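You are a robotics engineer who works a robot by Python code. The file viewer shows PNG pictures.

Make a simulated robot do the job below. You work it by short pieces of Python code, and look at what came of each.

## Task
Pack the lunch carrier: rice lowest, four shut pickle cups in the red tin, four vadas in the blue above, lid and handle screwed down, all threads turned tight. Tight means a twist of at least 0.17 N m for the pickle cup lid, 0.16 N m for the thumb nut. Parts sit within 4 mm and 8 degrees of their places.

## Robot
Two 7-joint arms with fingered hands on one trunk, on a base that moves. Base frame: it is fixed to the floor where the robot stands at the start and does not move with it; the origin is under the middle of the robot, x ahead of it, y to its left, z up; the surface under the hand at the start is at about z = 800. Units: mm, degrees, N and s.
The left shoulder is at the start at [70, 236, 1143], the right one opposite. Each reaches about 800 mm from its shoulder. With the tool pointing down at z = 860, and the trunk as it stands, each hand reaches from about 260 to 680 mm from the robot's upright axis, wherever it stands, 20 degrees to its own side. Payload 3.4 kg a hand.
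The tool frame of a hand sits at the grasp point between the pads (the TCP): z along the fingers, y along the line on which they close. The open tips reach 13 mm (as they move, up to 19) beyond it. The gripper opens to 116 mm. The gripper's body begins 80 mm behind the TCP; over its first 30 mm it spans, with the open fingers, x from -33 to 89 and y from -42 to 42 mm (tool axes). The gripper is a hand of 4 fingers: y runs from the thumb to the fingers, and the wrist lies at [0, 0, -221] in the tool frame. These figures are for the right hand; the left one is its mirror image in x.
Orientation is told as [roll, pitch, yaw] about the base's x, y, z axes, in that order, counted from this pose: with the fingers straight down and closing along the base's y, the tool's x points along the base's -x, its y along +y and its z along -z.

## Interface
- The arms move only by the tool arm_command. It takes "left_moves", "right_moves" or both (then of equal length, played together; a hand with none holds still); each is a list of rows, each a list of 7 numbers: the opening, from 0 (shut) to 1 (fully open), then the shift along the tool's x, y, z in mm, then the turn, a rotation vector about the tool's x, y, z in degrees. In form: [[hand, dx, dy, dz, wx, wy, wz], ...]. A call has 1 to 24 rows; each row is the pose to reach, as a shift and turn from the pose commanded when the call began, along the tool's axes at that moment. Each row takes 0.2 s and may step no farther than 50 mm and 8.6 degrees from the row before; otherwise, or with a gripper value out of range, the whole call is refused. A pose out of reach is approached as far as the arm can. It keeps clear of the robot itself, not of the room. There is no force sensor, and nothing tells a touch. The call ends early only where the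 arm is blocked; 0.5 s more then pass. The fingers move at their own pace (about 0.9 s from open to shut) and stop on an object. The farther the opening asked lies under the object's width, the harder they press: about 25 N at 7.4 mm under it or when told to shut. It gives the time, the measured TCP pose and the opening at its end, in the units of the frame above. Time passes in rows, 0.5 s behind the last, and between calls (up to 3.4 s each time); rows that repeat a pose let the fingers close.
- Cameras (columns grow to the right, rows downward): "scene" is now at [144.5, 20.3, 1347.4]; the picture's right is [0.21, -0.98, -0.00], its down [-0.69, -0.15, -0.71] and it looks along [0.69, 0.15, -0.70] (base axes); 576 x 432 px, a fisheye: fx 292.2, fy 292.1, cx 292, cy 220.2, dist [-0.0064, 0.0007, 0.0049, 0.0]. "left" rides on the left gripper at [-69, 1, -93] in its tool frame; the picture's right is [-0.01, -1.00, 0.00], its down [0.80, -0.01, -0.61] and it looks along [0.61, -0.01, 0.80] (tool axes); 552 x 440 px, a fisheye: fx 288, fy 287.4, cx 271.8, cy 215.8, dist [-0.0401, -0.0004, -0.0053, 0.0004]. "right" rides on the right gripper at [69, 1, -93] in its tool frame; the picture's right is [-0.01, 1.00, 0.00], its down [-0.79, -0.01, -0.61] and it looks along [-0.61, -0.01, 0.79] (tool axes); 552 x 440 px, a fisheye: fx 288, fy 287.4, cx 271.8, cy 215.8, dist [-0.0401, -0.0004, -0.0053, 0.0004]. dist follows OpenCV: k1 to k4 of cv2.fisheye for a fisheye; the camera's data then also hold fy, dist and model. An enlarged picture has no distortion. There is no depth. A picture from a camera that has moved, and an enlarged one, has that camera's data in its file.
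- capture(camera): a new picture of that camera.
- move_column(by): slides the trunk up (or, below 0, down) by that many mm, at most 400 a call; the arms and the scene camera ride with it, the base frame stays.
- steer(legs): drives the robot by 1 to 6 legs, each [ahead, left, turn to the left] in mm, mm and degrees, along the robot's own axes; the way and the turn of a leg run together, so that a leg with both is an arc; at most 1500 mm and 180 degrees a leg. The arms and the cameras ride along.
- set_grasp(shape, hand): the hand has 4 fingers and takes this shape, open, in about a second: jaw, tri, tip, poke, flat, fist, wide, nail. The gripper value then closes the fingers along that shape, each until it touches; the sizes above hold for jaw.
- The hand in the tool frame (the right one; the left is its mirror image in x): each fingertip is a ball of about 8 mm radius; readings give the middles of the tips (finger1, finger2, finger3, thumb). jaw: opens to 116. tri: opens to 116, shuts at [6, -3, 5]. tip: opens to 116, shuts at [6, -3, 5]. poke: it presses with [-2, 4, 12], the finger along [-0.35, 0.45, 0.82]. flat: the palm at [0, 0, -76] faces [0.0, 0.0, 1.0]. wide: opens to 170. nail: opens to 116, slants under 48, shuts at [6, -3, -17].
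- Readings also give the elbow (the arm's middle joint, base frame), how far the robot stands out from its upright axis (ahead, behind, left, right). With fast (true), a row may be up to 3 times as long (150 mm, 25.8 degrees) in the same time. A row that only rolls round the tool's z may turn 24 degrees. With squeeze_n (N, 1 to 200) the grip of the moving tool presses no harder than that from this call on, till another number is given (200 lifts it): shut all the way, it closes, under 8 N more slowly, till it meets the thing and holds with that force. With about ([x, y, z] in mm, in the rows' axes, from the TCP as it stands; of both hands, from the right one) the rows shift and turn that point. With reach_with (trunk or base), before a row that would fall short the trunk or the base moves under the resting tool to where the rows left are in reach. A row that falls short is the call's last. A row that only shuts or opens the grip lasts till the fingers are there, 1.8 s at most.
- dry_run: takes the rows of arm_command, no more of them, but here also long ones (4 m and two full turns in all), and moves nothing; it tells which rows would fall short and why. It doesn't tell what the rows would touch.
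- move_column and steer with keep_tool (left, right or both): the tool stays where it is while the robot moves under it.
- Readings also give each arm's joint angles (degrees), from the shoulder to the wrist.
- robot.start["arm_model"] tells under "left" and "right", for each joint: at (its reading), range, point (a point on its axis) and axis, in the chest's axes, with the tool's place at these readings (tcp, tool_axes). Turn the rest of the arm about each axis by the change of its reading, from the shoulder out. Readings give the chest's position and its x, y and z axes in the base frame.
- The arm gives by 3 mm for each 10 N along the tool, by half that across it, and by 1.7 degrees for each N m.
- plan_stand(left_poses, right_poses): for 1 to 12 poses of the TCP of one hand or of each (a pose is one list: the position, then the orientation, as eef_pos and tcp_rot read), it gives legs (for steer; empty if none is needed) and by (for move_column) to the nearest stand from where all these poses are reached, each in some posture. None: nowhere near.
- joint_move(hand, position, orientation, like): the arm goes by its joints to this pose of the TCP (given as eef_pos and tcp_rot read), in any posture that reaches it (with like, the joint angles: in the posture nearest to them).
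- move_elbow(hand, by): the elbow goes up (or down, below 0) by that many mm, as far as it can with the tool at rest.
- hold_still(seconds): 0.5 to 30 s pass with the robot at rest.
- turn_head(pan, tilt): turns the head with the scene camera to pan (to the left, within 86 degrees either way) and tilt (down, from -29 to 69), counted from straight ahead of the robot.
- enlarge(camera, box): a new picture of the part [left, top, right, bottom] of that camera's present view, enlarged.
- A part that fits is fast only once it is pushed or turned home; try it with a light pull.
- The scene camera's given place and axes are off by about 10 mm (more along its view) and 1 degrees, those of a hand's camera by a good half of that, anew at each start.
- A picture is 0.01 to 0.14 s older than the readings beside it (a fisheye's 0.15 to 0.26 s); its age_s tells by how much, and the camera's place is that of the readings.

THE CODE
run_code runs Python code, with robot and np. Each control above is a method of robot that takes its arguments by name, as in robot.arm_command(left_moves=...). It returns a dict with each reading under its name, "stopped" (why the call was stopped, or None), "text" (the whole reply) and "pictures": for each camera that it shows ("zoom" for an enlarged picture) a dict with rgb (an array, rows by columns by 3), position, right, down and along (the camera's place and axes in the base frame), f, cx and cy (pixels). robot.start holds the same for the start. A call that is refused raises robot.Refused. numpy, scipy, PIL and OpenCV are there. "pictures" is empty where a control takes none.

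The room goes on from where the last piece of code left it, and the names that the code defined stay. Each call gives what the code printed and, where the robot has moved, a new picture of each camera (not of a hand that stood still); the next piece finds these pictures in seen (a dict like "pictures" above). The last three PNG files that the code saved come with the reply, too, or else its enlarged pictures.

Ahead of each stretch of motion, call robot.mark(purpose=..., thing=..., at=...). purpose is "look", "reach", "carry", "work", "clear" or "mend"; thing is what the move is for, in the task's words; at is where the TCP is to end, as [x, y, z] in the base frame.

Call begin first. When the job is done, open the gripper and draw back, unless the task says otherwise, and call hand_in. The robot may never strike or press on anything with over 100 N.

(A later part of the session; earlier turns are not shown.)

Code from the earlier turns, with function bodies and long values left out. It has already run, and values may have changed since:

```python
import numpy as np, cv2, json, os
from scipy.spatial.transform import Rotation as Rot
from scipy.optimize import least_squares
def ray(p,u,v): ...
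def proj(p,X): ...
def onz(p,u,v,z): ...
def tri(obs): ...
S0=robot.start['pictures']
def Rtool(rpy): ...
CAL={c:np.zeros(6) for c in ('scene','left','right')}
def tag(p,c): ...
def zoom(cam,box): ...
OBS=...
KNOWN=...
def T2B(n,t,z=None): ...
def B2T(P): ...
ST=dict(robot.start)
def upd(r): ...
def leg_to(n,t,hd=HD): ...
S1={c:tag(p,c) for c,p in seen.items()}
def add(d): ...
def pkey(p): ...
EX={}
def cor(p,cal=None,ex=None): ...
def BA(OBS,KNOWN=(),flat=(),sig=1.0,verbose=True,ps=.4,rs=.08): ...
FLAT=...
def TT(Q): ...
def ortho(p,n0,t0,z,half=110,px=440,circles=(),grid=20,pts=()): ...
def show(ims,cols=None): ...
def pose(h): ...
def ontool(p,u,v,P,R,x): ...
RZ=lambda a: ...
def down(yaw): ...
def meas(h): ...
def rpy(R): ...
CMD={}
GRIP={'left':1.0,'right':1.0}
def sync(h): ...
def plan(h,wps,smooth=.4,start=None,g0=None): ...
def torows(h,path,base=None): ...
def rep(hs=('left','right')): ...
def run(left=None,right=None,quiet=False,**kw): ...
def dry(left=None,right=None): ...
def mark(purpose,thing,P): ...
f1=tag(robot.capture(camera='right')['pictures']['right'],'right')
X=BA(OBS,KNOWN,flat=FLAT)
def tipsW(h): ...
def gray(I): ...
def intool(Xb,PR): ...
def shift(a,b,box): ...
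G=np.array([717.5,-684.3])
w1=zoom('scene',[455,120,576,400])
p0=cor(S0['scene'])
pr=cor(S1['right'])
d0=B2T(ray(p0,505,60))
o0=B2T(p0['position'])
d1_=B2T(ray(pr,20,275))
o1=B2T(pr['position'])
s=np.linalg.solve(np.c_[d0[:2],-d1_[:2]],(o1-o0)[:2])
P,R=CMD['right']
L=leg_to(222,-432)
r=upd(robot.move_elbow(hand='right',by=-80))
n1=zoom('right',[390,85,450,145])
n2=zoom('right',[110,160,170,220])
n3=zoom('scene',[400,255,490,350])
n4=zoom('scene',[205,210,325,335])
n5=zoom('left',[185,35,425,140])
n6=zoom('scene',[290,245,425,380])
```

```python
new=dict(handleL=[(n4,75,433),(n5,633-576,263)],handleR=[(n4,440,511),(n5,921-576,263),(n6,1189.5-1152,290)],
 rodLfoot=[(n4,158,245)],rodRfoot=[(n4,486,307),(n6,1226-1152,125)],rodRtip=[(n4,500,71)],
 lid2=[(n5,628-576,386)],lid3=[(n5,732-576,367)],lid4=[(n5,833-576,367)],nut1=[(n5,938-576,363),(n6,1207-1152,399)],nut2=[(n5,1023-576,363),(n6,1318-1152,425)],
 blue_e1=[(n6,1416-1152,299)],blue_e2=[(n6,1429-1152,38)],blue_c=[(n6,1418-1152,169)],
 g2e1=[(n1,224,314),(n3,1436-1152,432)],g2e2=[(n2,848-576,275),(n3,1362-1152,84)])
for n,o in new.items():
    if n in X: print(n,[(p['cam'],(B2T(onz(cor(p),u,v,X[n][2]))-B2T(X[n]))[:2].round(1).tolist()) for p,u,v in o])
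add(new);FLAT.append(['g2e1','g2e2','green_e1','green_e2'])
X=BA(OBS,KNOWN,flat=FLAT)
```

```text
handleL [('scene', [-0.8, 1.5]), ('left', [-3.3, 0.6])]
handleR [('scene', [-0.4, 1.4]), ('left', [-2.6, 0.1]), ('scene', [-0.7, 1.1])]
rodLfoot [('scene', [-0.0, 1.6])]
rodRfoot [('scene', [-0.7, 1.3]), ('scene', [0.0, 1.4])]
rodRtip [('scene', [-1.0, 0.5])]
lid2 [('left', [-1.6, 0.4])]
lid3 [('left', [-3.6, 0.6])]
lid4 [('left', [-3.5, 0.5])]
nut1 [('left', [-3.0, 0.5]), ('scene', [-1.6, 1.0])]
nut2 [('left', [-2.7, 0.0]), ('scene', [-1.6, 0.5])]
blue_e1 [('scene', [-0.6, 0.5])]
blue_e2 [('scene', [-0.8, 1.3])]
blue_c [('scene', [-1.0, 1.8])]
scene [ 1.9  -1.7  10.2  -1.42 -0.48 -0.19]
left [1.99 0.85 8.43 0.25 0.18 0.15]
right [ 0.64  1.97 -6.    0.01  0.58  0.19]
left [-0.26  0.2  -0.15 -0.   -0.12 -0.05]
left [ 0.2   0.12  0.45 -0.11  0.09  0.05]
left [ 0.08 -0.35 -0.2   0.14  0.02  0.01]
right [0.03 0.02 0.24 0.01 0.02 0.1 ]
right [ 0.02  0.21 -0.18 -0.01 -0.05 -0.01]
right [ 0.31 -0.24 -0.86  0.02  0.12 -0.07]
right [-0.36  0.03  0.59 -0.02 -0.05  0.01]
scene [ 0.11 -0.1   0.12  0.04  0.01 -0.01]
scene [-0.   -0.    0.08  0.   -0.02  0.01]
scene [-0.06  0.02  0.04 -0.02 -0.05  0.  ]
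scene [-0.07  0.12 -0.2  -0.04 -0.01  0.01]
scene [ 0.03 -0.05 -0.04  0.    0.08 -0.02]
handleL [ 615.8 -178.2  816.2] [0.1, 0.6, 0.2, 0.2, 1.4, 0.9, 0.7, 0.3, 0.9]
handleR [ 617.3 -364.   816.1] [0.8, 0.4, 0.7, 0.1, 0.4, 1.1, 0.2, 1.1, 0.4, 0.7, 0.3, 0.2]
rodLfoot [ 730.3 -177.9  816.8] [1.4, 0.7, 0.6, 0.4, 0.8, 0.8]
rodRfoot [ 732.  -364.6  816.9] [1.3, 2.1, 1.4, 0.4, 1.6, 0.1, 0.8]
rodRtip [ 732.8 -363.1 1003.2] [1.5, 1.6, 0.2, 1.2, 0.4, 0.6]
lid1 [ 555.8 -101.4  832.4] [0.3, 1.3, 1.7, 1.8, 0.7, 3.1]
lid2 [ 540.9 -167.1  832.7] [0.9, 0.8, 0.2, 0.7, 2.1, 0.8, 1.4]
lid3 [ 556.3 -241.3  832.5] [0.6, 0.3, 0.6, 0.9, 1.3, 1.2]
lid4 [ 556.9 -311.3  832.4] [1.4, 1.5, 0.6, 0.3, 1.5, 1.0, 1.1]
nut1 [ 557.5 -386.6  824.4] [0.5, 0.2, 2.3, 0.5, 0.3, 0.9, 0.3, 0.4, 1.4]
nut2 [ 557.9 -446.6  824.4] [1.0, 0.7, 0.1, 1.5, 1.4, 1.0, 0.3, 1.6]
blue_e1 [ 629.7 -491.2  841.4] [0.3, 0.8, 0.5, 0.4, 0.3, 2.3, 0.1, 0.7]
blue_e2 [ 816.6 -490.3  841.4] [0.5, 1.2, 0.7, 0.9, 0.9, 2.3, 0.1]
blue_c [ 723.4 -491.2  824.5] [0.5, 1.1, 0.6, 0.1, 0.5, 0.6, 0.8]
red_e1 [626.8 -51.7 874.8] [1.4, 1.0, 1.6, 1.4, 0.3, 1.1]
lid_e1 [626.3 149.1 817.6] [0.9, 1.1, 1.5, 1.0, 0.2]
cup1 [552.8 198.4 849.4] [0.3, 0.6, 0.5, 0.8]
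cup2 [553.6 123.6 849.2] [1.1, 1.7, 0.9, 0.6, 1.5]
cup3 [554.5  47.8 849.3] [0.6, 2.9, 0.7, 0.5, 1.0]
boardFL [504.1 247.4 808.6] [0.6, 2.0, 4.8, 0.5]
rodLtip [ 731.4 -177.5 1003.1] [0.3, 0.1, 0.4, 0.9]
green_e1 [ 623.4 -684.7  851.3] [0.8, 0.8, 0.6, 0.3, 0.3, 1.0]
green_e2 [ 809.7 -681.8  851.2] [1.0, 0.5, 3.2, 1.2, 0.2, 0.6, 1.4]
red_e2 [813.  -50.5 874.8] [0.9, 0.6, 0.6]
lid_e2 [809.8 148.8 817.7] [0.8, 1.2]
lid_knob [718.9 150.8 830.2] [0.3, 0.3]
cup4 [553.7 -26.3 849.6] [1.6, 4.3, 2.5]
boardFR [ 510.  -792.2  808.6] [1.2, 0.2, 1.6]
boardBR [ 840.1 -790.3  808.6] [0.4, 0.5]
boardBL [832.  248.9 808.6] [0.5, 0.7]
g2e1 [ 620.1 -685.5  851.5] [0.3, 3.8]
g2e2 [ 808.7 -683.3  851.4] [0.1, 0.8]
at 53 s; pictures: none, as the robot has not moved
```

```python
LOOSE={pkey(f1):8.}
import inspect
def BA(OBS,KNOWN=(),flat=(),sig=1.0,verbose=True,ps=.4,rs=.08,only=None):
    names=list(OBS);cams=['scene','left','right']
    keys=sorted({pkey(p) for n in names for p,u,v in OBS[n]}|{pkey(k[0]) for k in KNOWN});nk=len(keys)
    x0=np.r_[np.concatenate([CAL[c] for c in cams]),np.concatenate([EX.get(k,np.zeros(6)) for k in keys]),np.concatenate([tri([(cor(p),u,v) for p,u,v in OBS[n]])[0] for n in names])]
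    Gp={}
    for i,n in enumerate(names):
        for p,u,v in OBS[n]: Gp.setdefault(id(p),[p,[],[]]);Gp[id(p)][1].append(i);Gp[id(p)][2].append([u,v])
    def un(x): return {c:x[6*i:6*i+6] for i,c in enumerate(cams)},{k:x[18+6*i:24+6*i] for i,k in enumerate(keys)},x[18+6*nk:].reshape(-1,3)
    def res(x):
        cal,ex,X=un(x);r=[]
        for p,ii,uv in Gp.values(): r.append(((proj(cor(p,cal,ex),X[ii])-uv)/(sig*max(1,p['f']/1000))).ravel())
        for p,u,v,P in KNOWN: r.append((proj(cor(p,cal,ex),P)[0]-[u,v])/4)
        for c in cams: r.append(cal[c]/((1 if c=='scene' else .6)*np.array([6,6,10,.7,.7,.7])))
        for k in keys: r.append(ex[k]/np.array([ps*LOOSE.get(k,1)]*3+[rs*LOOSE.get(k,1)**.5]*3))
        for g in flat:
            zz=np.array([X[names.index(n),2] for n in g]);r.append((zz-zz.mean())/.3)
        for a,b in PAIRS: r.append([(np.linalg.norm(X[names.index(a)]-X[names.index(b)])-np.linalg.norm(X[names.index('handleL')]-X[names.index('handleR')]))/.3])
        return np.concatenate(r)
    s=least_squares(res,x0,loss='soft_l1',f_scale=1.5,max_nfev=30);cal,ex,XX=un(s.x)
    CAL.update(cal);EX.update(ex)
    for c in cams: print(c,CAL[c].round(2))
    for k in keys:
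        if np.abs(ex[k][:3]).max()>.4 or np.abs(ex[k][3:]).max()>.1: print(k,ex[k].round(2))
    X={n:XX[i] for i,n in enumerate(names)}
    for n in names:
        if only is None or n in only: print(n,B2T(X[n]).round(1),[round(float(np.linalg.norm(proj(cor(p),X[n])[0]-[u,v])),1) for p,u,v in OBS[n]])
    return X
PAIRS=[('g2e1','g2e2'),('green_e1','green_e2'),('blue_e1','blue_e2'),('red_e1','red_e2'),('rodLtip','rodRtip'),('rodLfoot','rodRfoot')]
X=BA(OBS,KNOWN,flat=FLAT,only=['g2e1','g2e2','green_e1','green_e2','rodLtip','rodRtip','rodLfoot','rodRfoot','handleL','handleR','boardFR','blue_e1','blue_e2'])
nf=tag(robot.capture(camera='right')['pictures']['right'],'right')
g=(B2T(X['g2e1'])+B2T(X['g2e2']))/2;print(g)
show([ortho(p,g[0],g[1],z,half=90,px=540,circles=[(g[0],g[1],79),(g[0],g[1],77)]) for p in (nf,n3) for z in (854,856,858)],3)
```

```text
scene [ 1.74 -1.93 10.88 -1.47 -0.4  -0.17]
left [2.36 0.07 8.29 0.18 0.16 0.23]
right [ 0.37  2.35 -4.84  0.11  0.5   0.25]
('left', np.float64(443.8), np.float64(170.8), np.float64(1143.8)) [-0.32  0.16 -0.19  0.01 -0.14 -0.05]
('left', np.float64(650.5), np.float64(124.5), np.float64(1145.1)) [ 0.24  0.11  0.52 -0.12  0.11  0.05]
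('left', np.float64(710.4), np.float64(-11.9), np.float64(1194.4)) [ 0.09 -0.3  -0.19  0.11  0.02  0.01]
('right', np.float64(789.3), np.float64(-135.4), np.float64(1195.0)) [-0.06  0.06 -0.52  0.02 -0.05 -0.03]
('right', np.float64(882.0), np.float64(-456.2), np.float64(981.3)) [ 1.62 -0.67 -2.62 -0.06  0.04 -0.16]
('right', np.float64(912.4), np.float64(-461.8), np.float64(1000.9)) [-0.05 -0.14  0.68  0.   -0.   -0.01]
handleL [ 616.  -178.6  815.9] [0.3, 0.5, 0.3, 0.2, 1.4, 1.1, 0.8, 0.3, 0.9]
handleR [ 617.2 -364.7  815.9] [0.7, 0.5, 0.7, 0.2, 0.7, 1.0, 0.2, 1.1, 0.1, 1.2, 0.2, 0.2]
rodLfoot [ 730.2 -178.9  816.7] [1.3, 0.7, 0.3, 0.3, 1.1, 0.8]
rodRfoot [ 731.9 -365.1  816.8] [1.4, 2.3, 1.2, 0.5, 1.7, 0.2, 0.8]
rodRtip [ 733.2 -363.8 1002.6] [1.4, 1.3, 0.0, 1.3, 0.5, 0.5]
blue_e1 [ 629.5 -491.5  841.7] [0.4, 0.5, 0.5, 0.3, 0.4, 2.4, 0.6, 0.8]
blue_e2 [ 815.7 -490.7  841.8] [0.6, 0.8, 0.6, 0.6, 0.8, 2.5, 0.3]
rodLtip [ 732.  -177.9 1002.5] [0.4, 0.3, 0.1, 1.1]
green_e1 [ 622.8 -684.7  852. ] [0.9, 0.4, 0.8, 0.2, 0.3, 0.9]
green_e2 [ 808.8 -681.9  851.9] [1.2, 0.3, 3.8, 1.1, 0.6, 0.7, 1.3]
boardFR [ 509.3 -792.6  808.6] [1.7, 0.4, 1.1]
g2e1 [ 621.2 -685.6  852.2] [0.7, 0.5]
g2e2 [ 807.4 -683.6  852.1] [0.9, 0.7]
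[ 714.29711995 -684.58988646  852.17278604]
at 53 s; pictures: v013.png
```

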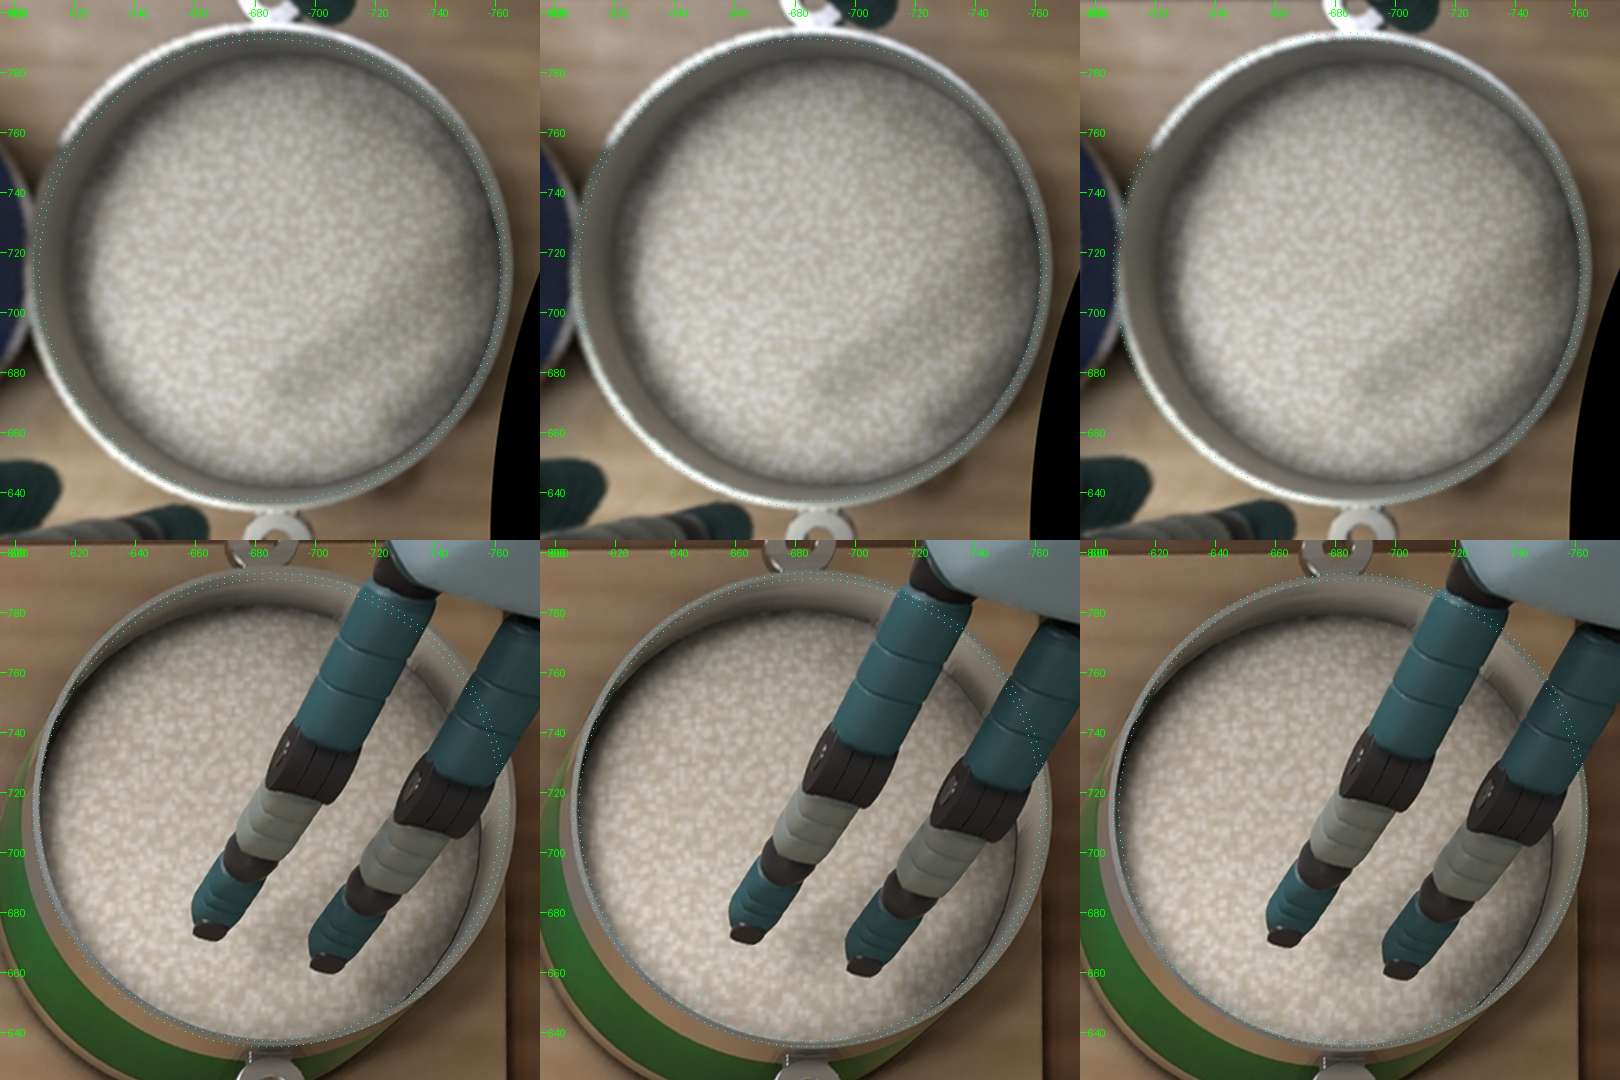

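```python
for (n0,t0) in ((730,-650),(715,-645),(735,-660)):
    zs=np.arange(840,850,.5);sc=[]
    for z in zs:
        a=gray(ortho(nf,n0,t0,z,half=15,px=100,grid=0));b=gray(ortho(n3,n0,t0,z,half=15,px=100,grid=0))
        m=cv2.matchTemplate(a,b[5:-5,5:-5],cv2.TM_CCOEFF_NORMED);sc.append((m[5,5],m.max()))
    sc=np.array(sc);print(zs[sc[:,0].argmax()],sc[:,0].max().round(2))
sync('left');sync('right')
G=np.array([714.5,-685.0]);GA=0.6          # eyelet axis angle
RODL,RODR=B2T(X['rodLtip']),B2T(X['rodRtip']);C=((RODL+RODR)/2)[:2];CA=np.degrees(np.arctan2(*(RODL-RODR)[[1,0]]));print(C,CA)
def rimpose(h,c,ang,ztip,roll=8,rad=75.9):
    """ang: eyelet axis angle (0.6 at start, -89.6 on the rods); ztip: height of the inner tips' middles"""
    az=ang+122 if h=='left' else ang+122-180
    yaw=az-90 if h=='left' else az+270
    u=np.array([np.cos(np.radians(az)),np.sin(np.radians(az)),0]);tn=np.cross([0,0,1],u)
    R=Rot.from_rotvec(np.radians(roll)*tn).as_matrix()@down(yaw)
    mid=np.array([*c,ztip-9.3*np.tan(np.radians(roll))])+rad*u
    return mid-R@np.array([0,0,4.8]),R
for h in ('left','right'):
    P,R=rimpose(h,G,GA,853.3);print(h,P.round(1),rpy(R).round(1),'wrist',(P-221*R[:,2]).round(0))
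    P,R=rimpose(h,C,CA-180,858);print(h,P.round(1),rpy(R).round(1),'wrist',(P-221*R[:,2]).round(0))
keys=[(G,GA,900),(G,GA,853),(G,GA,950),(G+[0,100],GA-20,1040),(G+[10,200],GA-45,1065),(G+[15,300],GA-70,1065),(C,CA-180,1065),(C,CA-180,960),(C,CA-180,858)]
pl=[(np.array([620,-480,1060.]),down(20),.5)]+[(*rimpose('left',*k),.2) for k in keys]
pr=[(np.array([735,-715,905.]),down(150),.5)]+[(*rimpose('right',*k),.2) for k in keys]
r=dry(left=pl,right=pr)
```

```text
845.5 0.83
845.5 0.84
845.5 0.84
[ 732.56792326 -270.8117739 ] 90.37673888194291
left [ 673.2 -620.5  856.7] [-8.   0.  32.6] wrist [ 657. -595. 1076.]
left [ 797.2 -229.8  861.4] [ -8.    0.  -57.6] wrist [ 823. -213. 1080.]
right [ 755.8 -749.5  856.7] [  -8.     0.  -147.4] wrist [ 772. -775. 1076.]
right [ 667.9 -311.8  861.4] [ -8.    0.  122.4] wrist [ 642. -328. 1080.]
10 rows; left hand would fall short: row 3 (row 3: the arm would meet the robot's body; short by 7.0 mm and 0.0 degrees; another posture of the arm reaches the last pose; with reach_with the robot looks for a place from which the rows are in reach)
left fingertips at the last pose, as now bent (base frame): [[880.0, 98.0, 848.0], [850.0, 121.0, 848.0], [770.0, 18.0, 866.0], [800.0, -5.0, 866.0]]
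right fingertips at the last pose, as now bent (base frame): [[710.0, -126.0, 848.0], [680.0, -102.0, 848.0], [760.0, 2.0, 866.0], [790.0, -21.0, 865.0]]
at 53 s; pictures: scene
```

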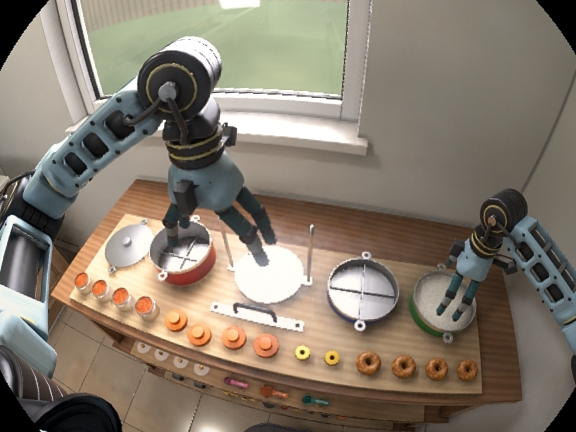

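```python
def rimpose(h,c,ang,ztip,roll=8,rad=75.9,off=122):
    az=ang+off if h=='left' else ang+off-180
    yaw=az-90 if h=='left' else az+270
    u=np.array([np.cos(np.radians(az)),np.sin(np.radians(az)),0]);tn=np.cross([0,0,1],u)
    R=Rot.from_rotvec(np.radians(roll)*tn).as_matrix()@down(yaw)
    mid=np.array([*c,ztip-9.3*np.tan(np.radians(roll))])+rad*u
    return mid-R@np.array([0,0,4.8]),R
for off,roll in ((122,12),(112,8),(112,12),(104,10)):
    pl=[(np.array([620,-480,1060.]),down(20),.5)]+[(*rimpose('left',*k,roll=roll,off=off),.2) for k in keys]
    pr=[(np.array([735,-715,905.]),down(150),.5)]+[(*rimpose('right',*k,roll=roll,off=off),.2) for k in keys]
    print(off,roll,robot.dry_run(left_moves=torows('left',pl),right_moves=torows('right',pr))['text'].split('\n')[0])
```

```text
122 12 every row is in reach
112 8 left hand would fall short: row 3 (row 3: the arm would meet the robot's body; short by 7.0 mm and 0.0 degrees; another posture of the arm reaches the last pose; with reach_with the robot looks for a place from which the rows are in reach)
112 12 every row is in reach
104 10 every row is in reach
at 53 s; pictures: scene
```

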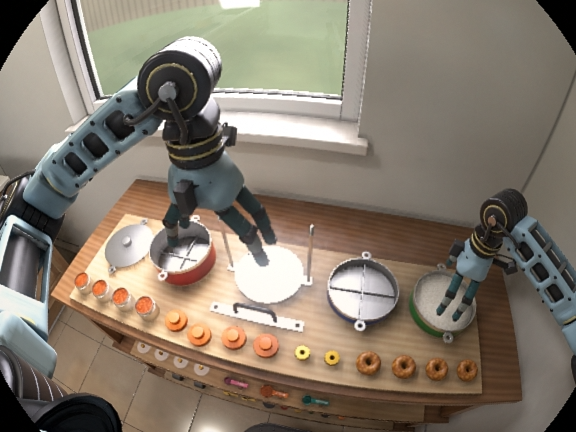

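```python
ROLL={'left':13,'right':8}
def RP(h,c,ang,z): return rimpose(h,c,ang,z,roll=ROLL[h])
PL,RL=RP('left',G,GA,880);PR,RR=RP('right',G,GA,880)
pl=plan('left',[([625,-450,1060],down(15),.6,150),(PL+[0,8,45],RL,.22,150),(PL,RL,.22,70)])
pr=plan('right',[([740,-720,905],down(150),.5,100),(PR,RR,.22,100)])
dry(left=pl,right=pr)
mark('reach','rice tin',PL)
run(left=pl,right=pr);upd(robot.hold_still(seconds=.5));rep()
print(ST['stands out'],B2T(np.array(ST['right_elbow'])));print(tipsW('left'));print(tipsW('right'));print(ST['left_fingertips'],ST['right_fingertips'])
o1=zoom('scene',[395,240,505,350])
```

```text
20 rows; every row is in reach
left fingertips at the last pose, as now bent (base frame): [[804.0, -297.0, 863.0], [781.0, -328.0, 863.0], [884.0, -405.0, 893.0], [907.0, -375.0, 893.0]]
right fingertips at the last pose, as now bent (base frame): [[1032.0, -468.0, 870.0], [1008.0, -497.0, 870.0], [904.0, -418.0, 888.0], [927.0, -388.0, 887.0]]
left at [ 669.3 -620.6  883.8] [-13.1  -0.1  32.6] err [-3.7 -0.4  1.3] [-0.03 -0.14 -0.  ] w 25.1 j [80, -15, -97, 60, -102, 69, 20]
right at [ 755.2 -749.1  882.8] [-8.000e+00 -1.000e-01 -1.474e+02] err [-0.6  0.4 -0.6] [-0.05  0.08  0.  ] w 24.3 j [62, 48, -63, 73, -101, 91, -102]
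left at [ 669.4 -620.2  883.8] [-13.1  -0.1  32.6] err [-3.6 -0.   1.3] [-0.03 -0.14 -0.  ] w 25.1 j [80, -15, -97, 60, -102, 69, 20]
right at [ 755.2 -749.1  882.8] [-8.000e+00 -1.000e-01 -1.474e+02] err [-0.6  0.4 -0.6] [-0.05  0.08  0.  ] w 24.3 j [62, 48, -63, 73, -101, 91, -102]
[630.0, 263.0, 299.0, 497.0] [ 477.91732058 -852.24287306 1111.5       ]
[[ 676.1 -593.7  874. ]
 [ 643.3 -614.3  874.7]
 [ 664.4 -648.1  884. ]
 [ 696.8 -627.7  884.5]]
[[ 782.3 -755.6  875.1]
 [ 750.2 -775.   874.4]
 [ 728.3 -742.   880.1]
 [ 759.6 -720.8  880.9]]
[[-19.9, 20.4, 5.3], [18.8, 20.6, 4.5], [19.2, -20.3, 4.5], [-19.0, -20.7, 4.1]] [[19.4, 21.0, 4.8], [-18.1, 20.1, 5.7], [-18.8, -19.9, 5.6], [19.0, -21.0, 4.8]]
at 59 s; pictures: scene, right, left, 118_zoom.png
```

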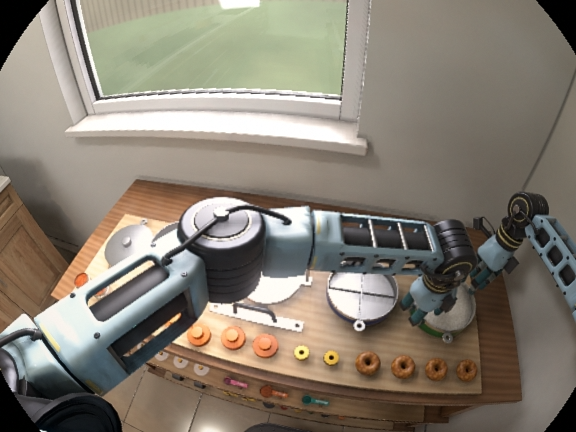

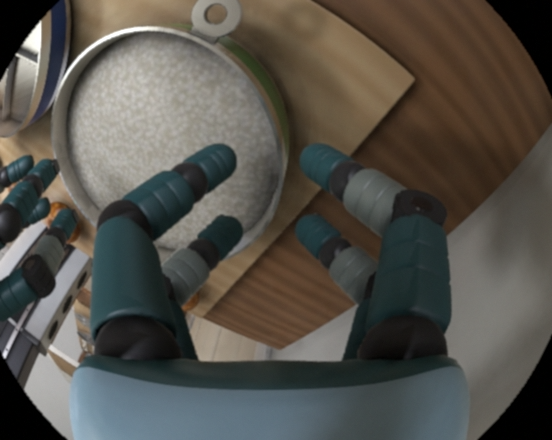

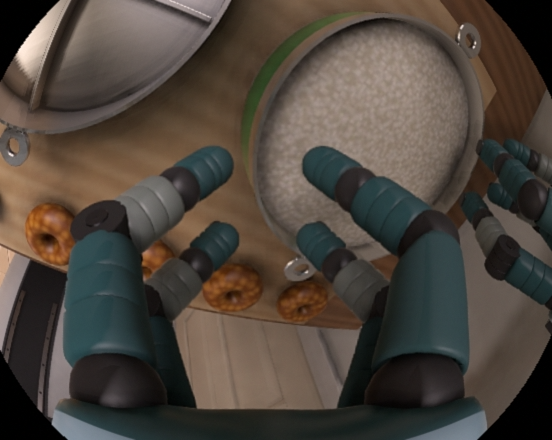

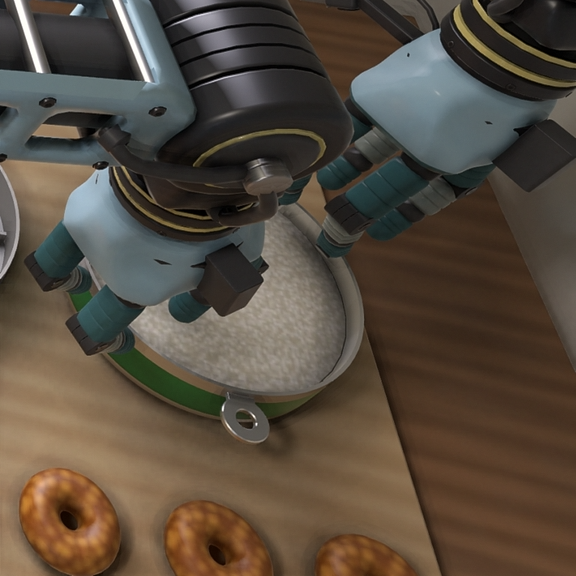

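```python
q1=zoom('left',[275,245,325,295]);q2=zoom('left',[443,15,493,65]);q3=zoom('right',[186,0,246,45]);q4=zoom('left',[0,120,45,170]);q5=zoom('right',[390,55,440,105])
show([q1['rgb'],q2['rgb'],q3['rgb'],q4['rgb'],q5['rgb']],3)
```

```text
at 59 s; pictures: v014.png
```

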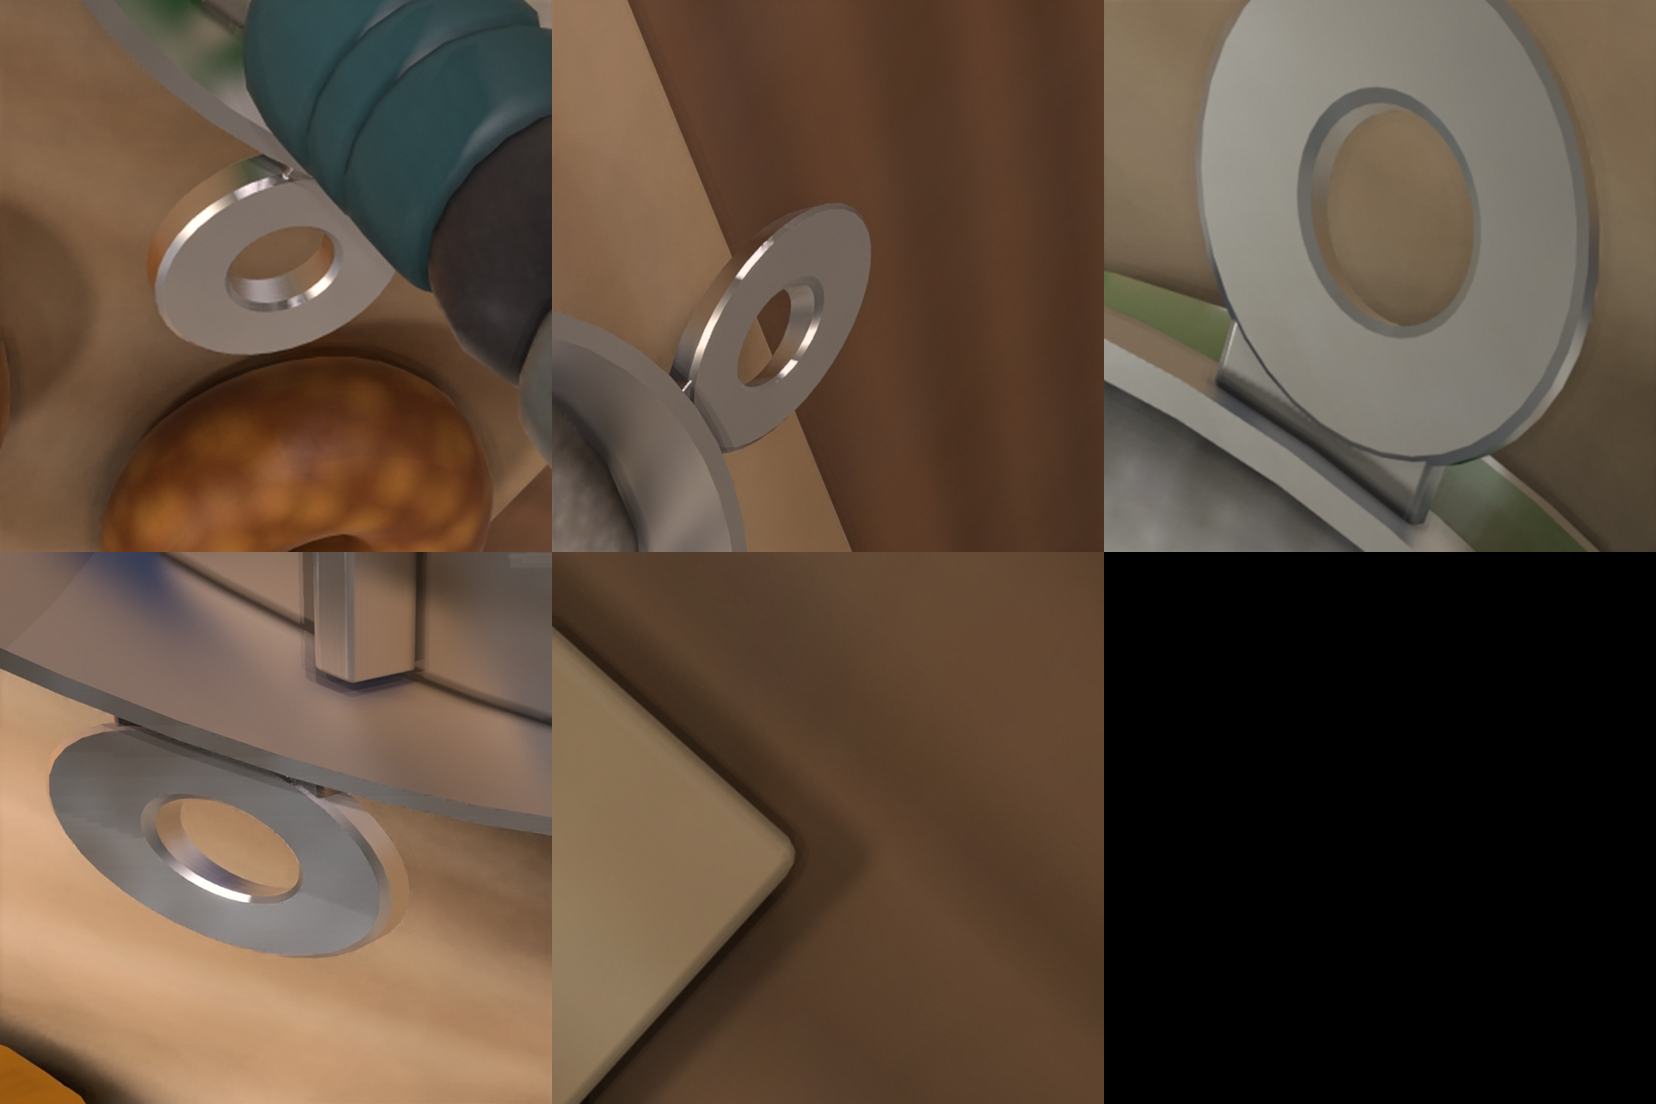

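```python
new=dict(g2e1=[(q1,284,269),(o1,246,418)],g2e2=[(q2,781-552,332),(q3,1390-1104,212)],blue_e1=[(q4,222,849-552)],boardBR=[(q5,798-552,853-552)])
for n,o in new.items():
    print(n,[(p['cam'],(B2T(onz(cor(p),u,v,X[n][2]))-B2T(X[n]))[:2].round(1).tolist()) for p,u,v in o])
add(new)
X=BA(OBS,KNOWN,flat=FLAT,only=['g2e1','g2e2','rodLtip','rodRtip','rodLfoot','rodRfoot','handleL','handleR','boardBR','blue_e1','blue_e2'])
g=(B2T(X['g2e1'])+B2T(X['g2e2']))/2;print(g)
for h in('left','right'): print(h,np.linalg.norm(tipsW(h)[:,:2]-g[:2],axis=1).round(1))
```

```text
g2e1 [('left', [3.2, -0.3]), ('scene', [0.8, 0.3])]
g2e2 [('left', [-0.0, -0.9]), ('right', [1.1, -1.2])]
blue_e1 [('left', [-0.0, -2.8])]
boardBR [('right', [0.0, 0.1])]
scene [ 2.14 -2.06  9.94 -1.44 -0.44 -0.16]
left [ 1.2  -0.67  6.11 -0.19  0.23  0.33]
right [-0.26  2.48 -5.33  0.1   0.53  0.28]
('left', np.float64(443.8), np.float64(170.8), np.float64(1143.8)) [-0.28  0.23 -0.14 -0.   -0.11 -0.06]
('left', np.float64(650.5), np.float64(124.5), np.float64(1145.1)) [ 0.5  -0.02  1.19 -0.07  0.12  0.04]
('left', np.float64(710.4), np.float64(-11.9), np.float64(1194.4)) [ 0.21 -0.48 -0.1   0.18  0.05  0.  ]
('right', np.float64(789.3), np.float64(-135.4), np.float64(1195.0)) [ 0.08  0.18 -0.61  0.03 -0.03 -0.01]
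('right', np.float64(882.0), np.float64(-456.2), np.float64(981.3)) [ 1.86 -0.98 -2.49 -0.08  0.09 -0.13]
('right', np.float64(912.4), np.float64(-461.8), np.float64(1000.9)) [-0.36 -0.48  1.03  0.03 -0.04 -0.03]
handleL [ 615.9 -178.6  816.5] [0.3, 0.6, 0.3, 0.2, 1.4, 1.0, 0.8, 0.2, 0.8]
handleR [ 617.1 -364.7  816.6] [0.6, 0.5, 0.6, 0.3, 0.7, 1.0, 0.2, 1.2, 0.1, 1.2, 0.3, 0.2]
rodLfoot [ 730.  -178.8  817.5] [1.3, 0.6, 0.4, 0.4, 1.4, 0.8]
rodRfoot [ 731.6 -365.   817.6] [1.4, 2.3, 1.2, 0.5, 1.3, 0.2, 1.0]
rodRtip [ 733.  -363.9 1003.3] [1.5, 1.1, 0.0, 1.3, 0.5, 0.5]
blue_e1 [ 629.3 -491.7  842.3] [0.4, 0.6, 0.7, 0.2, 0.4, 1.9, 0.5, 0.7, 0.2]
blue_e2 [ 815.6 -490.8  842.4] [0.7, 0.7, 0.6, 0.8, 0.8, 2.5, 0.5]
rodLtip [ 731.9 -177.9 1003.1] [0.4, 0.3, 0.1, 1.2]
boardBR [ 839.2 -790.4  809.2] [0.2, 0.5, 0.1]
g2e1 [ 622.  -686.1  852. ] [1.1, 0.5, 1.8, 0.1]
g2e2 [ 808.3 -684.2  852.1] [1.0, 1.1, 0.1, 0.0]
[ 715.10738706 -685.13515108  852.07489498]
left [ 99.4 100.9  62.8  60.3]
right [97.4 96.5 58.4 57. ]
at 59 s; pictures: none, as the robot has not moved
```

```python
sync('left');sync('right')
G=np.array([715.1,-685.1]);GA=.6
PL,RL=RP('left',G,GA,854);PR,RR=RP('right',G,GA,854)
pl=plan('left',[(PL+[0,0,10],RL,.2,50),(PL,RL,.16,25)]);pr=plan('right',[(PR+[0,0,10],RR,.2,50),(PR,RR,.16,25)])
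mark('reach','rice tin',PL)
run(left=pl,right=pr)
print(tipsW('left'));print(tipsW('right'))
for h in('left','right'): print(h,np.linalg.norm(tipsW(h)[:,:2]-G,axis=1).round(1))
```

```text
left at [ 674.1 -619.8  854.3] [-13.1  -0.1  32.6] err [ 0.5  0.4 -2.2] [-0.03 -0.14 -0.  ] w 17.9 j [77, -17, -98, 56, -103, 67, 18]
right at [ 755.8 -750.2  857.5] [-8.000e+00 -1.000e-01 -1.474e+02] err [-0.5 -0.6  0.1] [-0.05  0.08 -0.  ] w 19.6 j [60, 47, -64, 70, -102, 88, -104]
[[ 682.2 -596.3  846.5]
 [ 649.7 -617.2  845.5]
 [ 667.9 -645.4  853.4]
 [ 699.4 -624.4  853.2]]
[[ 780.4 -753.1  851. ]
 [ 748.3 -773.8  850.7]
 [ 729.8 -746.   856.6]
 [ 763.1 -724.5  856.3]]
left [94.7 94.3 61.7 62.7]
right [94.3 94.7 62.6 62.1]
at 61 s; pictures: scene, right, left
```

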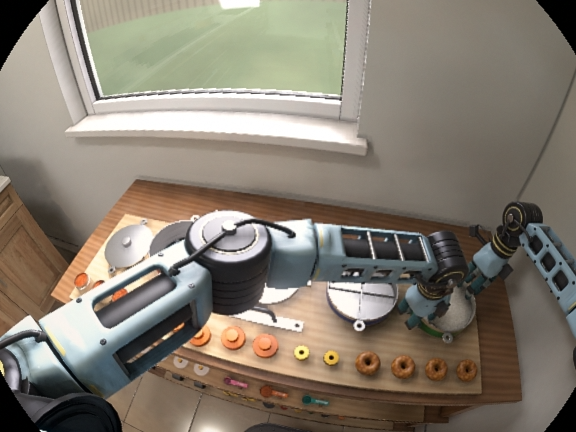

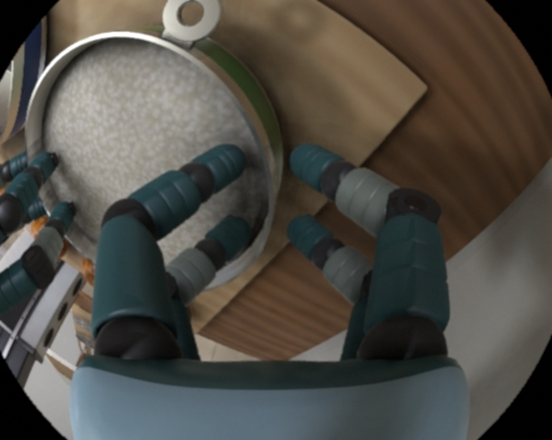

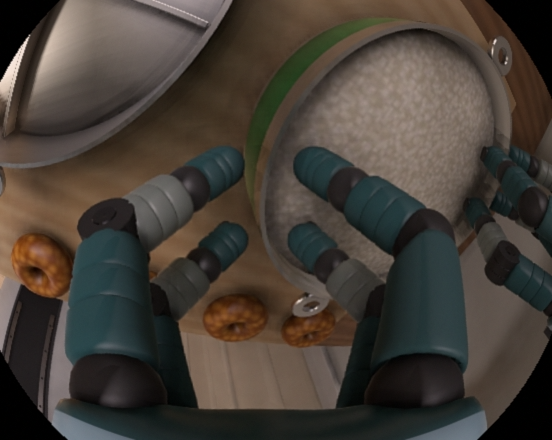

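```python
upd(robot.hold_still(seconds=.5));rep()
eL=meas('left')[0]-CMD['left'][0];eR=meas('right')[0]-CMD['right'][0]
dl=np.array([0,0,-eL[2]*.8]);dr=np.array([0,0,-.9-eR[2]*.5])
run(left=[(PL+dl,RL,g) for g in(.14,.05,0,0,0)],right=[(PR+dr,RR,g) for g in(.14,.05,0,0,0)])
print(tipsW('left'));print(tipsW('right'));print(ST['left_fingertips'],ST['right_fingertips'])
s1=zoom('right',[20,130,110,240]);s2=zoom('left',[450,130,540,240])
show([s1['rgb'],s2['rgb']])
```

```text
left at [ 674.2 -619.7  854.4] [-13.1  -0.1  32.6] err [ 0.6  0.5 -2.1] [-0.03 -0.14 -0.  ] w 17.9 j [77, -17, -98, 56, -103, 67, 18]
right at [ 756.  -750.5  857.6] [-8.000e+00 -1.000e-01 -1.474e+02] err [-0.4 -0.9  0.2] [-0.05  0.08 -0.  ] w 19.6 j [60, 47, -64, 70, -102, 88, -104]
left at [ 674.6 -619.7  856.1] [-12.8   0.1  32.6] err [ 1.   0.6 -2.1] [ 0.11  0.19 -0.  ] w 6.3 j [77, -17, -98, 56, -102, 67, 18]
right at [ 757.3 -751.1  855.5] [  -7.9   -0.2 -147.6] err [ 1.  -1.5 -1. ] [-0.19  0.11 -0.2 ] w 7.5 j [60, 47, -64, 70, -102, 88, -104]
[[ 687.6 -604.2  852.2]
 [ 655.3 -625.5  851.8]
 [ 662.5 -636.3  854.9]
 [ 693.1 -615.7  855.1]]
[[ 776.6 -746.3  852.5]
 [ 744.4 -766.4  851.9]
 [ 737.9 -755.2  853.8]
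 [ 769.6 -734.5  854.1]]
[[-19.3, 6.7, 2.4], [19.4, 6.3, 3.0], [19.2, -7.0, 2.9], [-17.7, -6.2, 2.4]] [[18.9, 6.6, 2.0], [-19.1, 6.4, 2.8], [-18.6, -6.6, 2.7], [19.3, -7.2, 2.3]]
at 63 s; pictures: scene, right, left, v015.png
```

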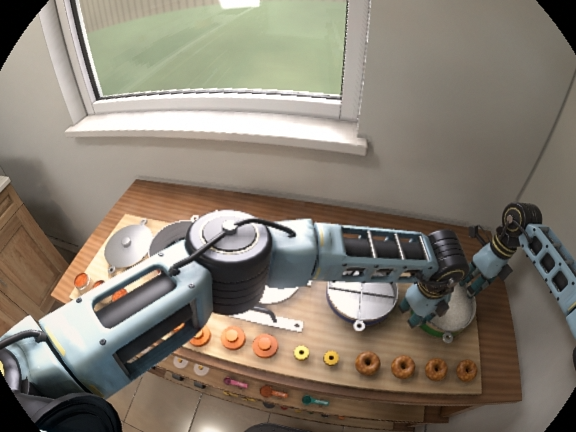

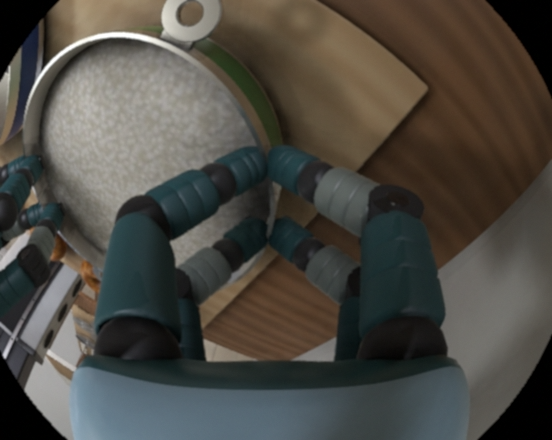

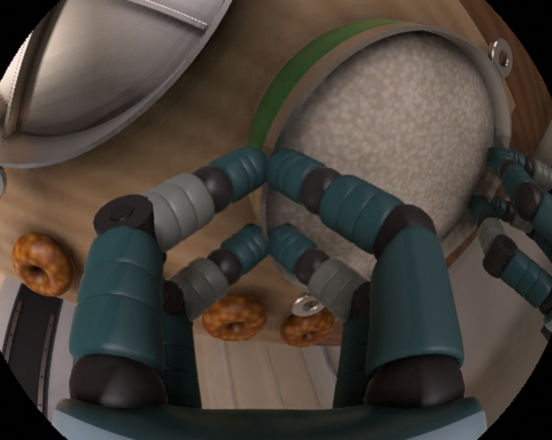

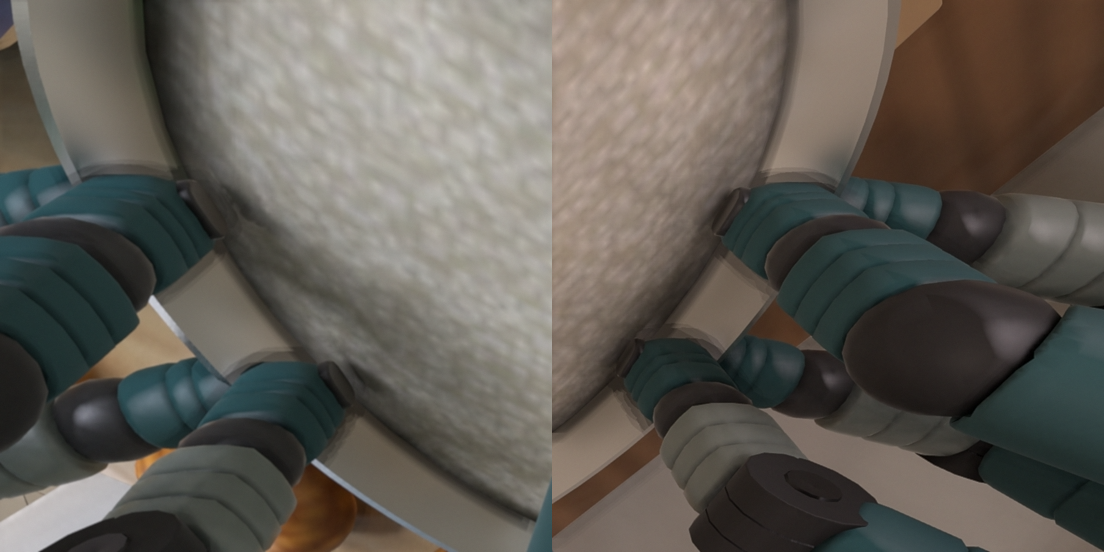

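```python
OFF={h:CMD[h][0]-RP(h,G,GA,854)[0] for h in('left','right')};print(OFF)
def tinpath(keys,start,smooth=.6):
    """keys: (centre n,t,z, angle, speed, deg/s)"""
    wps=[(k[0],down(k[1]),0,k[2],k[3] if len(k)>3 else 30) for k in keys]
    pp=plan('left',wps,start=(np.array(start[0],float),down(start[1])),g0=0,smooth=smooth);out={'left':[],'right':[]}
    for p,R,g in pp:
        a=rpy(R)[2]
        for h in out:
            P,Rr=RP(h,p[:2],a,p[2]);out[h].append((P+OFF[h],Rr,0))
    return out
def eyes():
    a=zoom('left',[285,280,335,330]);b=zoom('left',[475,30,525,80]);c=zoom('right',[160,0,222,48]);return a,b,c
E0=eyes()
mark('carry','rice tin',PL+[0,0,15])
run(**tinpath([([*G,869],GA,25)],([*G,854],GA)))
upd(robot.hold_still(seconds=.5));E1=eyes()
upd(robot.hold_still(seconds=2));E2=eyes();rep();print(ST['left_fingertips'],ST['right_fingertips'])
show([cv2.resize(e['rgb'],(400,400)) for E in(E0,E1,E2) for e in E],3)
```

```text
{'left': array([0.        , 0.        , 1.70392171]), 'right': array([ 0.        ,  0.        , -0.97687152])}
left at [ 675.8 -619.3  871.6] [-12.8   0.   32.6] err [ 2.2  0.9 -1.6] [ 0.17  0.11 -0.  ] w 6.3 j [78, -16, -97, 58, -102, 68, 19]
right at [ 757.4 -750.9  870.1] [-7.900e+00 -1.000e-01 -1.476e+02] err [ 1.  -1.3 -1.4] [-0.14  0.03 -0.2 ] w 7.5 j [61, 48, -63, 72, -102, 90, -103]
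left at [ 675.8 -619.3  871.5] [-12.8  -0.1  32.9] err [ 2.2  1.  -1.7] [0.22 0.02 0.3 ] w 6.3 j [78, -16, -97, 58, -102, 68, 19]
right at [ 757.6 -750.7  870.1] [-7.900e+00 -1.000e-01 -1.476e+02] err [ 1.2 -1.1 -1.4] [-0.14  0.03 -0.2 ] w 7.8 j [61, 48, -63, 71, -102, 90, -103]
[[-19.3, 6.7, 2.4], [19.4, 6.3, 3.0], [19.2, -7.0, 2.9], [-17.7, -6.2, 2.4]] [[18.9, 6.6, 2.0], [-19.1, 6.4, 2.8], [-18.6, -6.6, 2.7], [17.9, -6.9, 2.2]]
at 67 s; pictures: scene, right, left, v016.png
```

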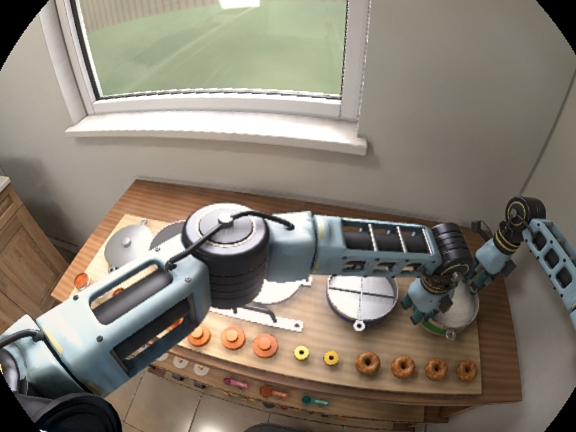

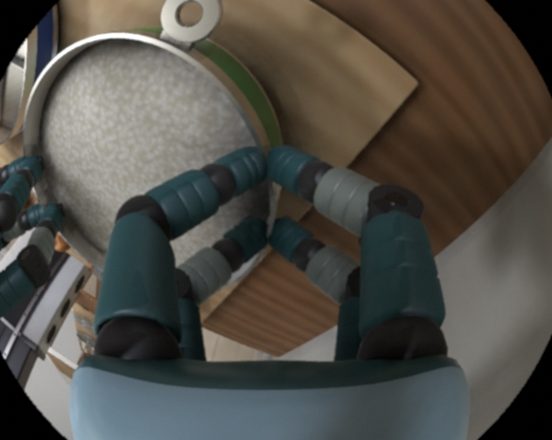

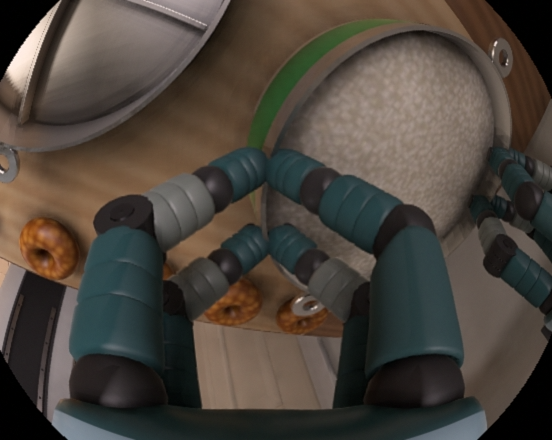

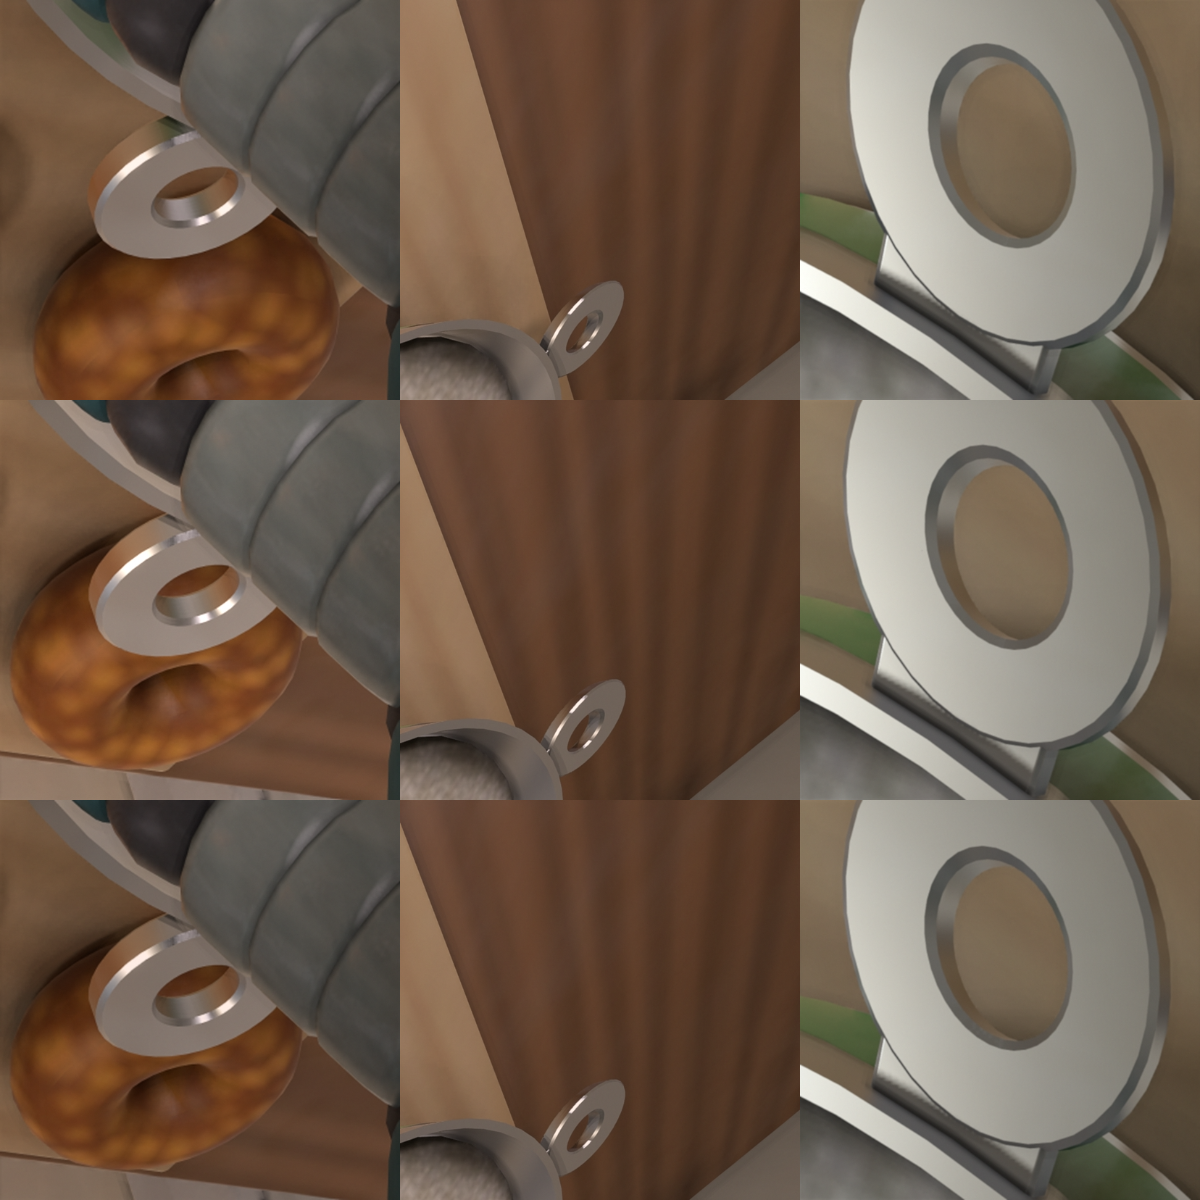

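```python
C=np.array([732.4,-270.9]);CA=90.35-180
tp=tinpath([([716,-668,935],-3,130),([720,-525,1063],-35,160),([731,-335,1063],-80,160),([*C,1058],CA,110),([*C,1018],CA,70)],([*G,869],GA))
dry(**tp)
mark('carry','rice tin',RP('left',C,CA,1018)[0])
run(**tp);upd(robot.hold_still(seconds=.5));rep()
```

```text
25 rows; every row is in reach
left fingertips at the last pose, as now bent (base frame): [[848.0, 53.0, 1017.0], [818.0, 76.0, 1017.0], [810.0, 66.0, 1020.0], [840.0, 44.0, 1021.0]]
right fingertips at the last pose, as now bent (base frame): [[747.0, -79.0, 1018.0], [717.0, -55.0, 1017.0], [724.0, -45.0, 1019.0], [754.0, -68.0, 1020.0]]
left at [ 800.8 -228.5 1021.3] [-13.2   0.1 -57.6] err [ 3.3  1.3 -0.9] [-0.02  0.22  0.05] w 5.6 j [91, 24, -82, 48, -84, 105, -122]
right at [ 667.3 -310.7 1022.4] [-8.100e+00 -1.000e-01  1.222e+02] err [-0.4  1.1  1.9] [ 0.14 -0.03 -0.15] w 7.2 j [89, -4, -80, 78, -100, 94, 48]
left at [ 801.  -228.4 1021.1] [-13.3   0.1 -57.7] err [ 3.6  1.3 -1.1] [-0.08  0.31 -0.05] w 5.7 j [91, 23, -82, 47, -84, 105, -122]
right at [ 667.5 -310.9 1022.2] [-8.100e+00 -1.000e-01  1.222e+02] err [-0.2  1.   1.7] [ 0.14 -0.03 -0.15] w 7.2 j [89, -3, -80, 78, -100, 94, 48]
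at 74 s; pictures: scene, right, left
```

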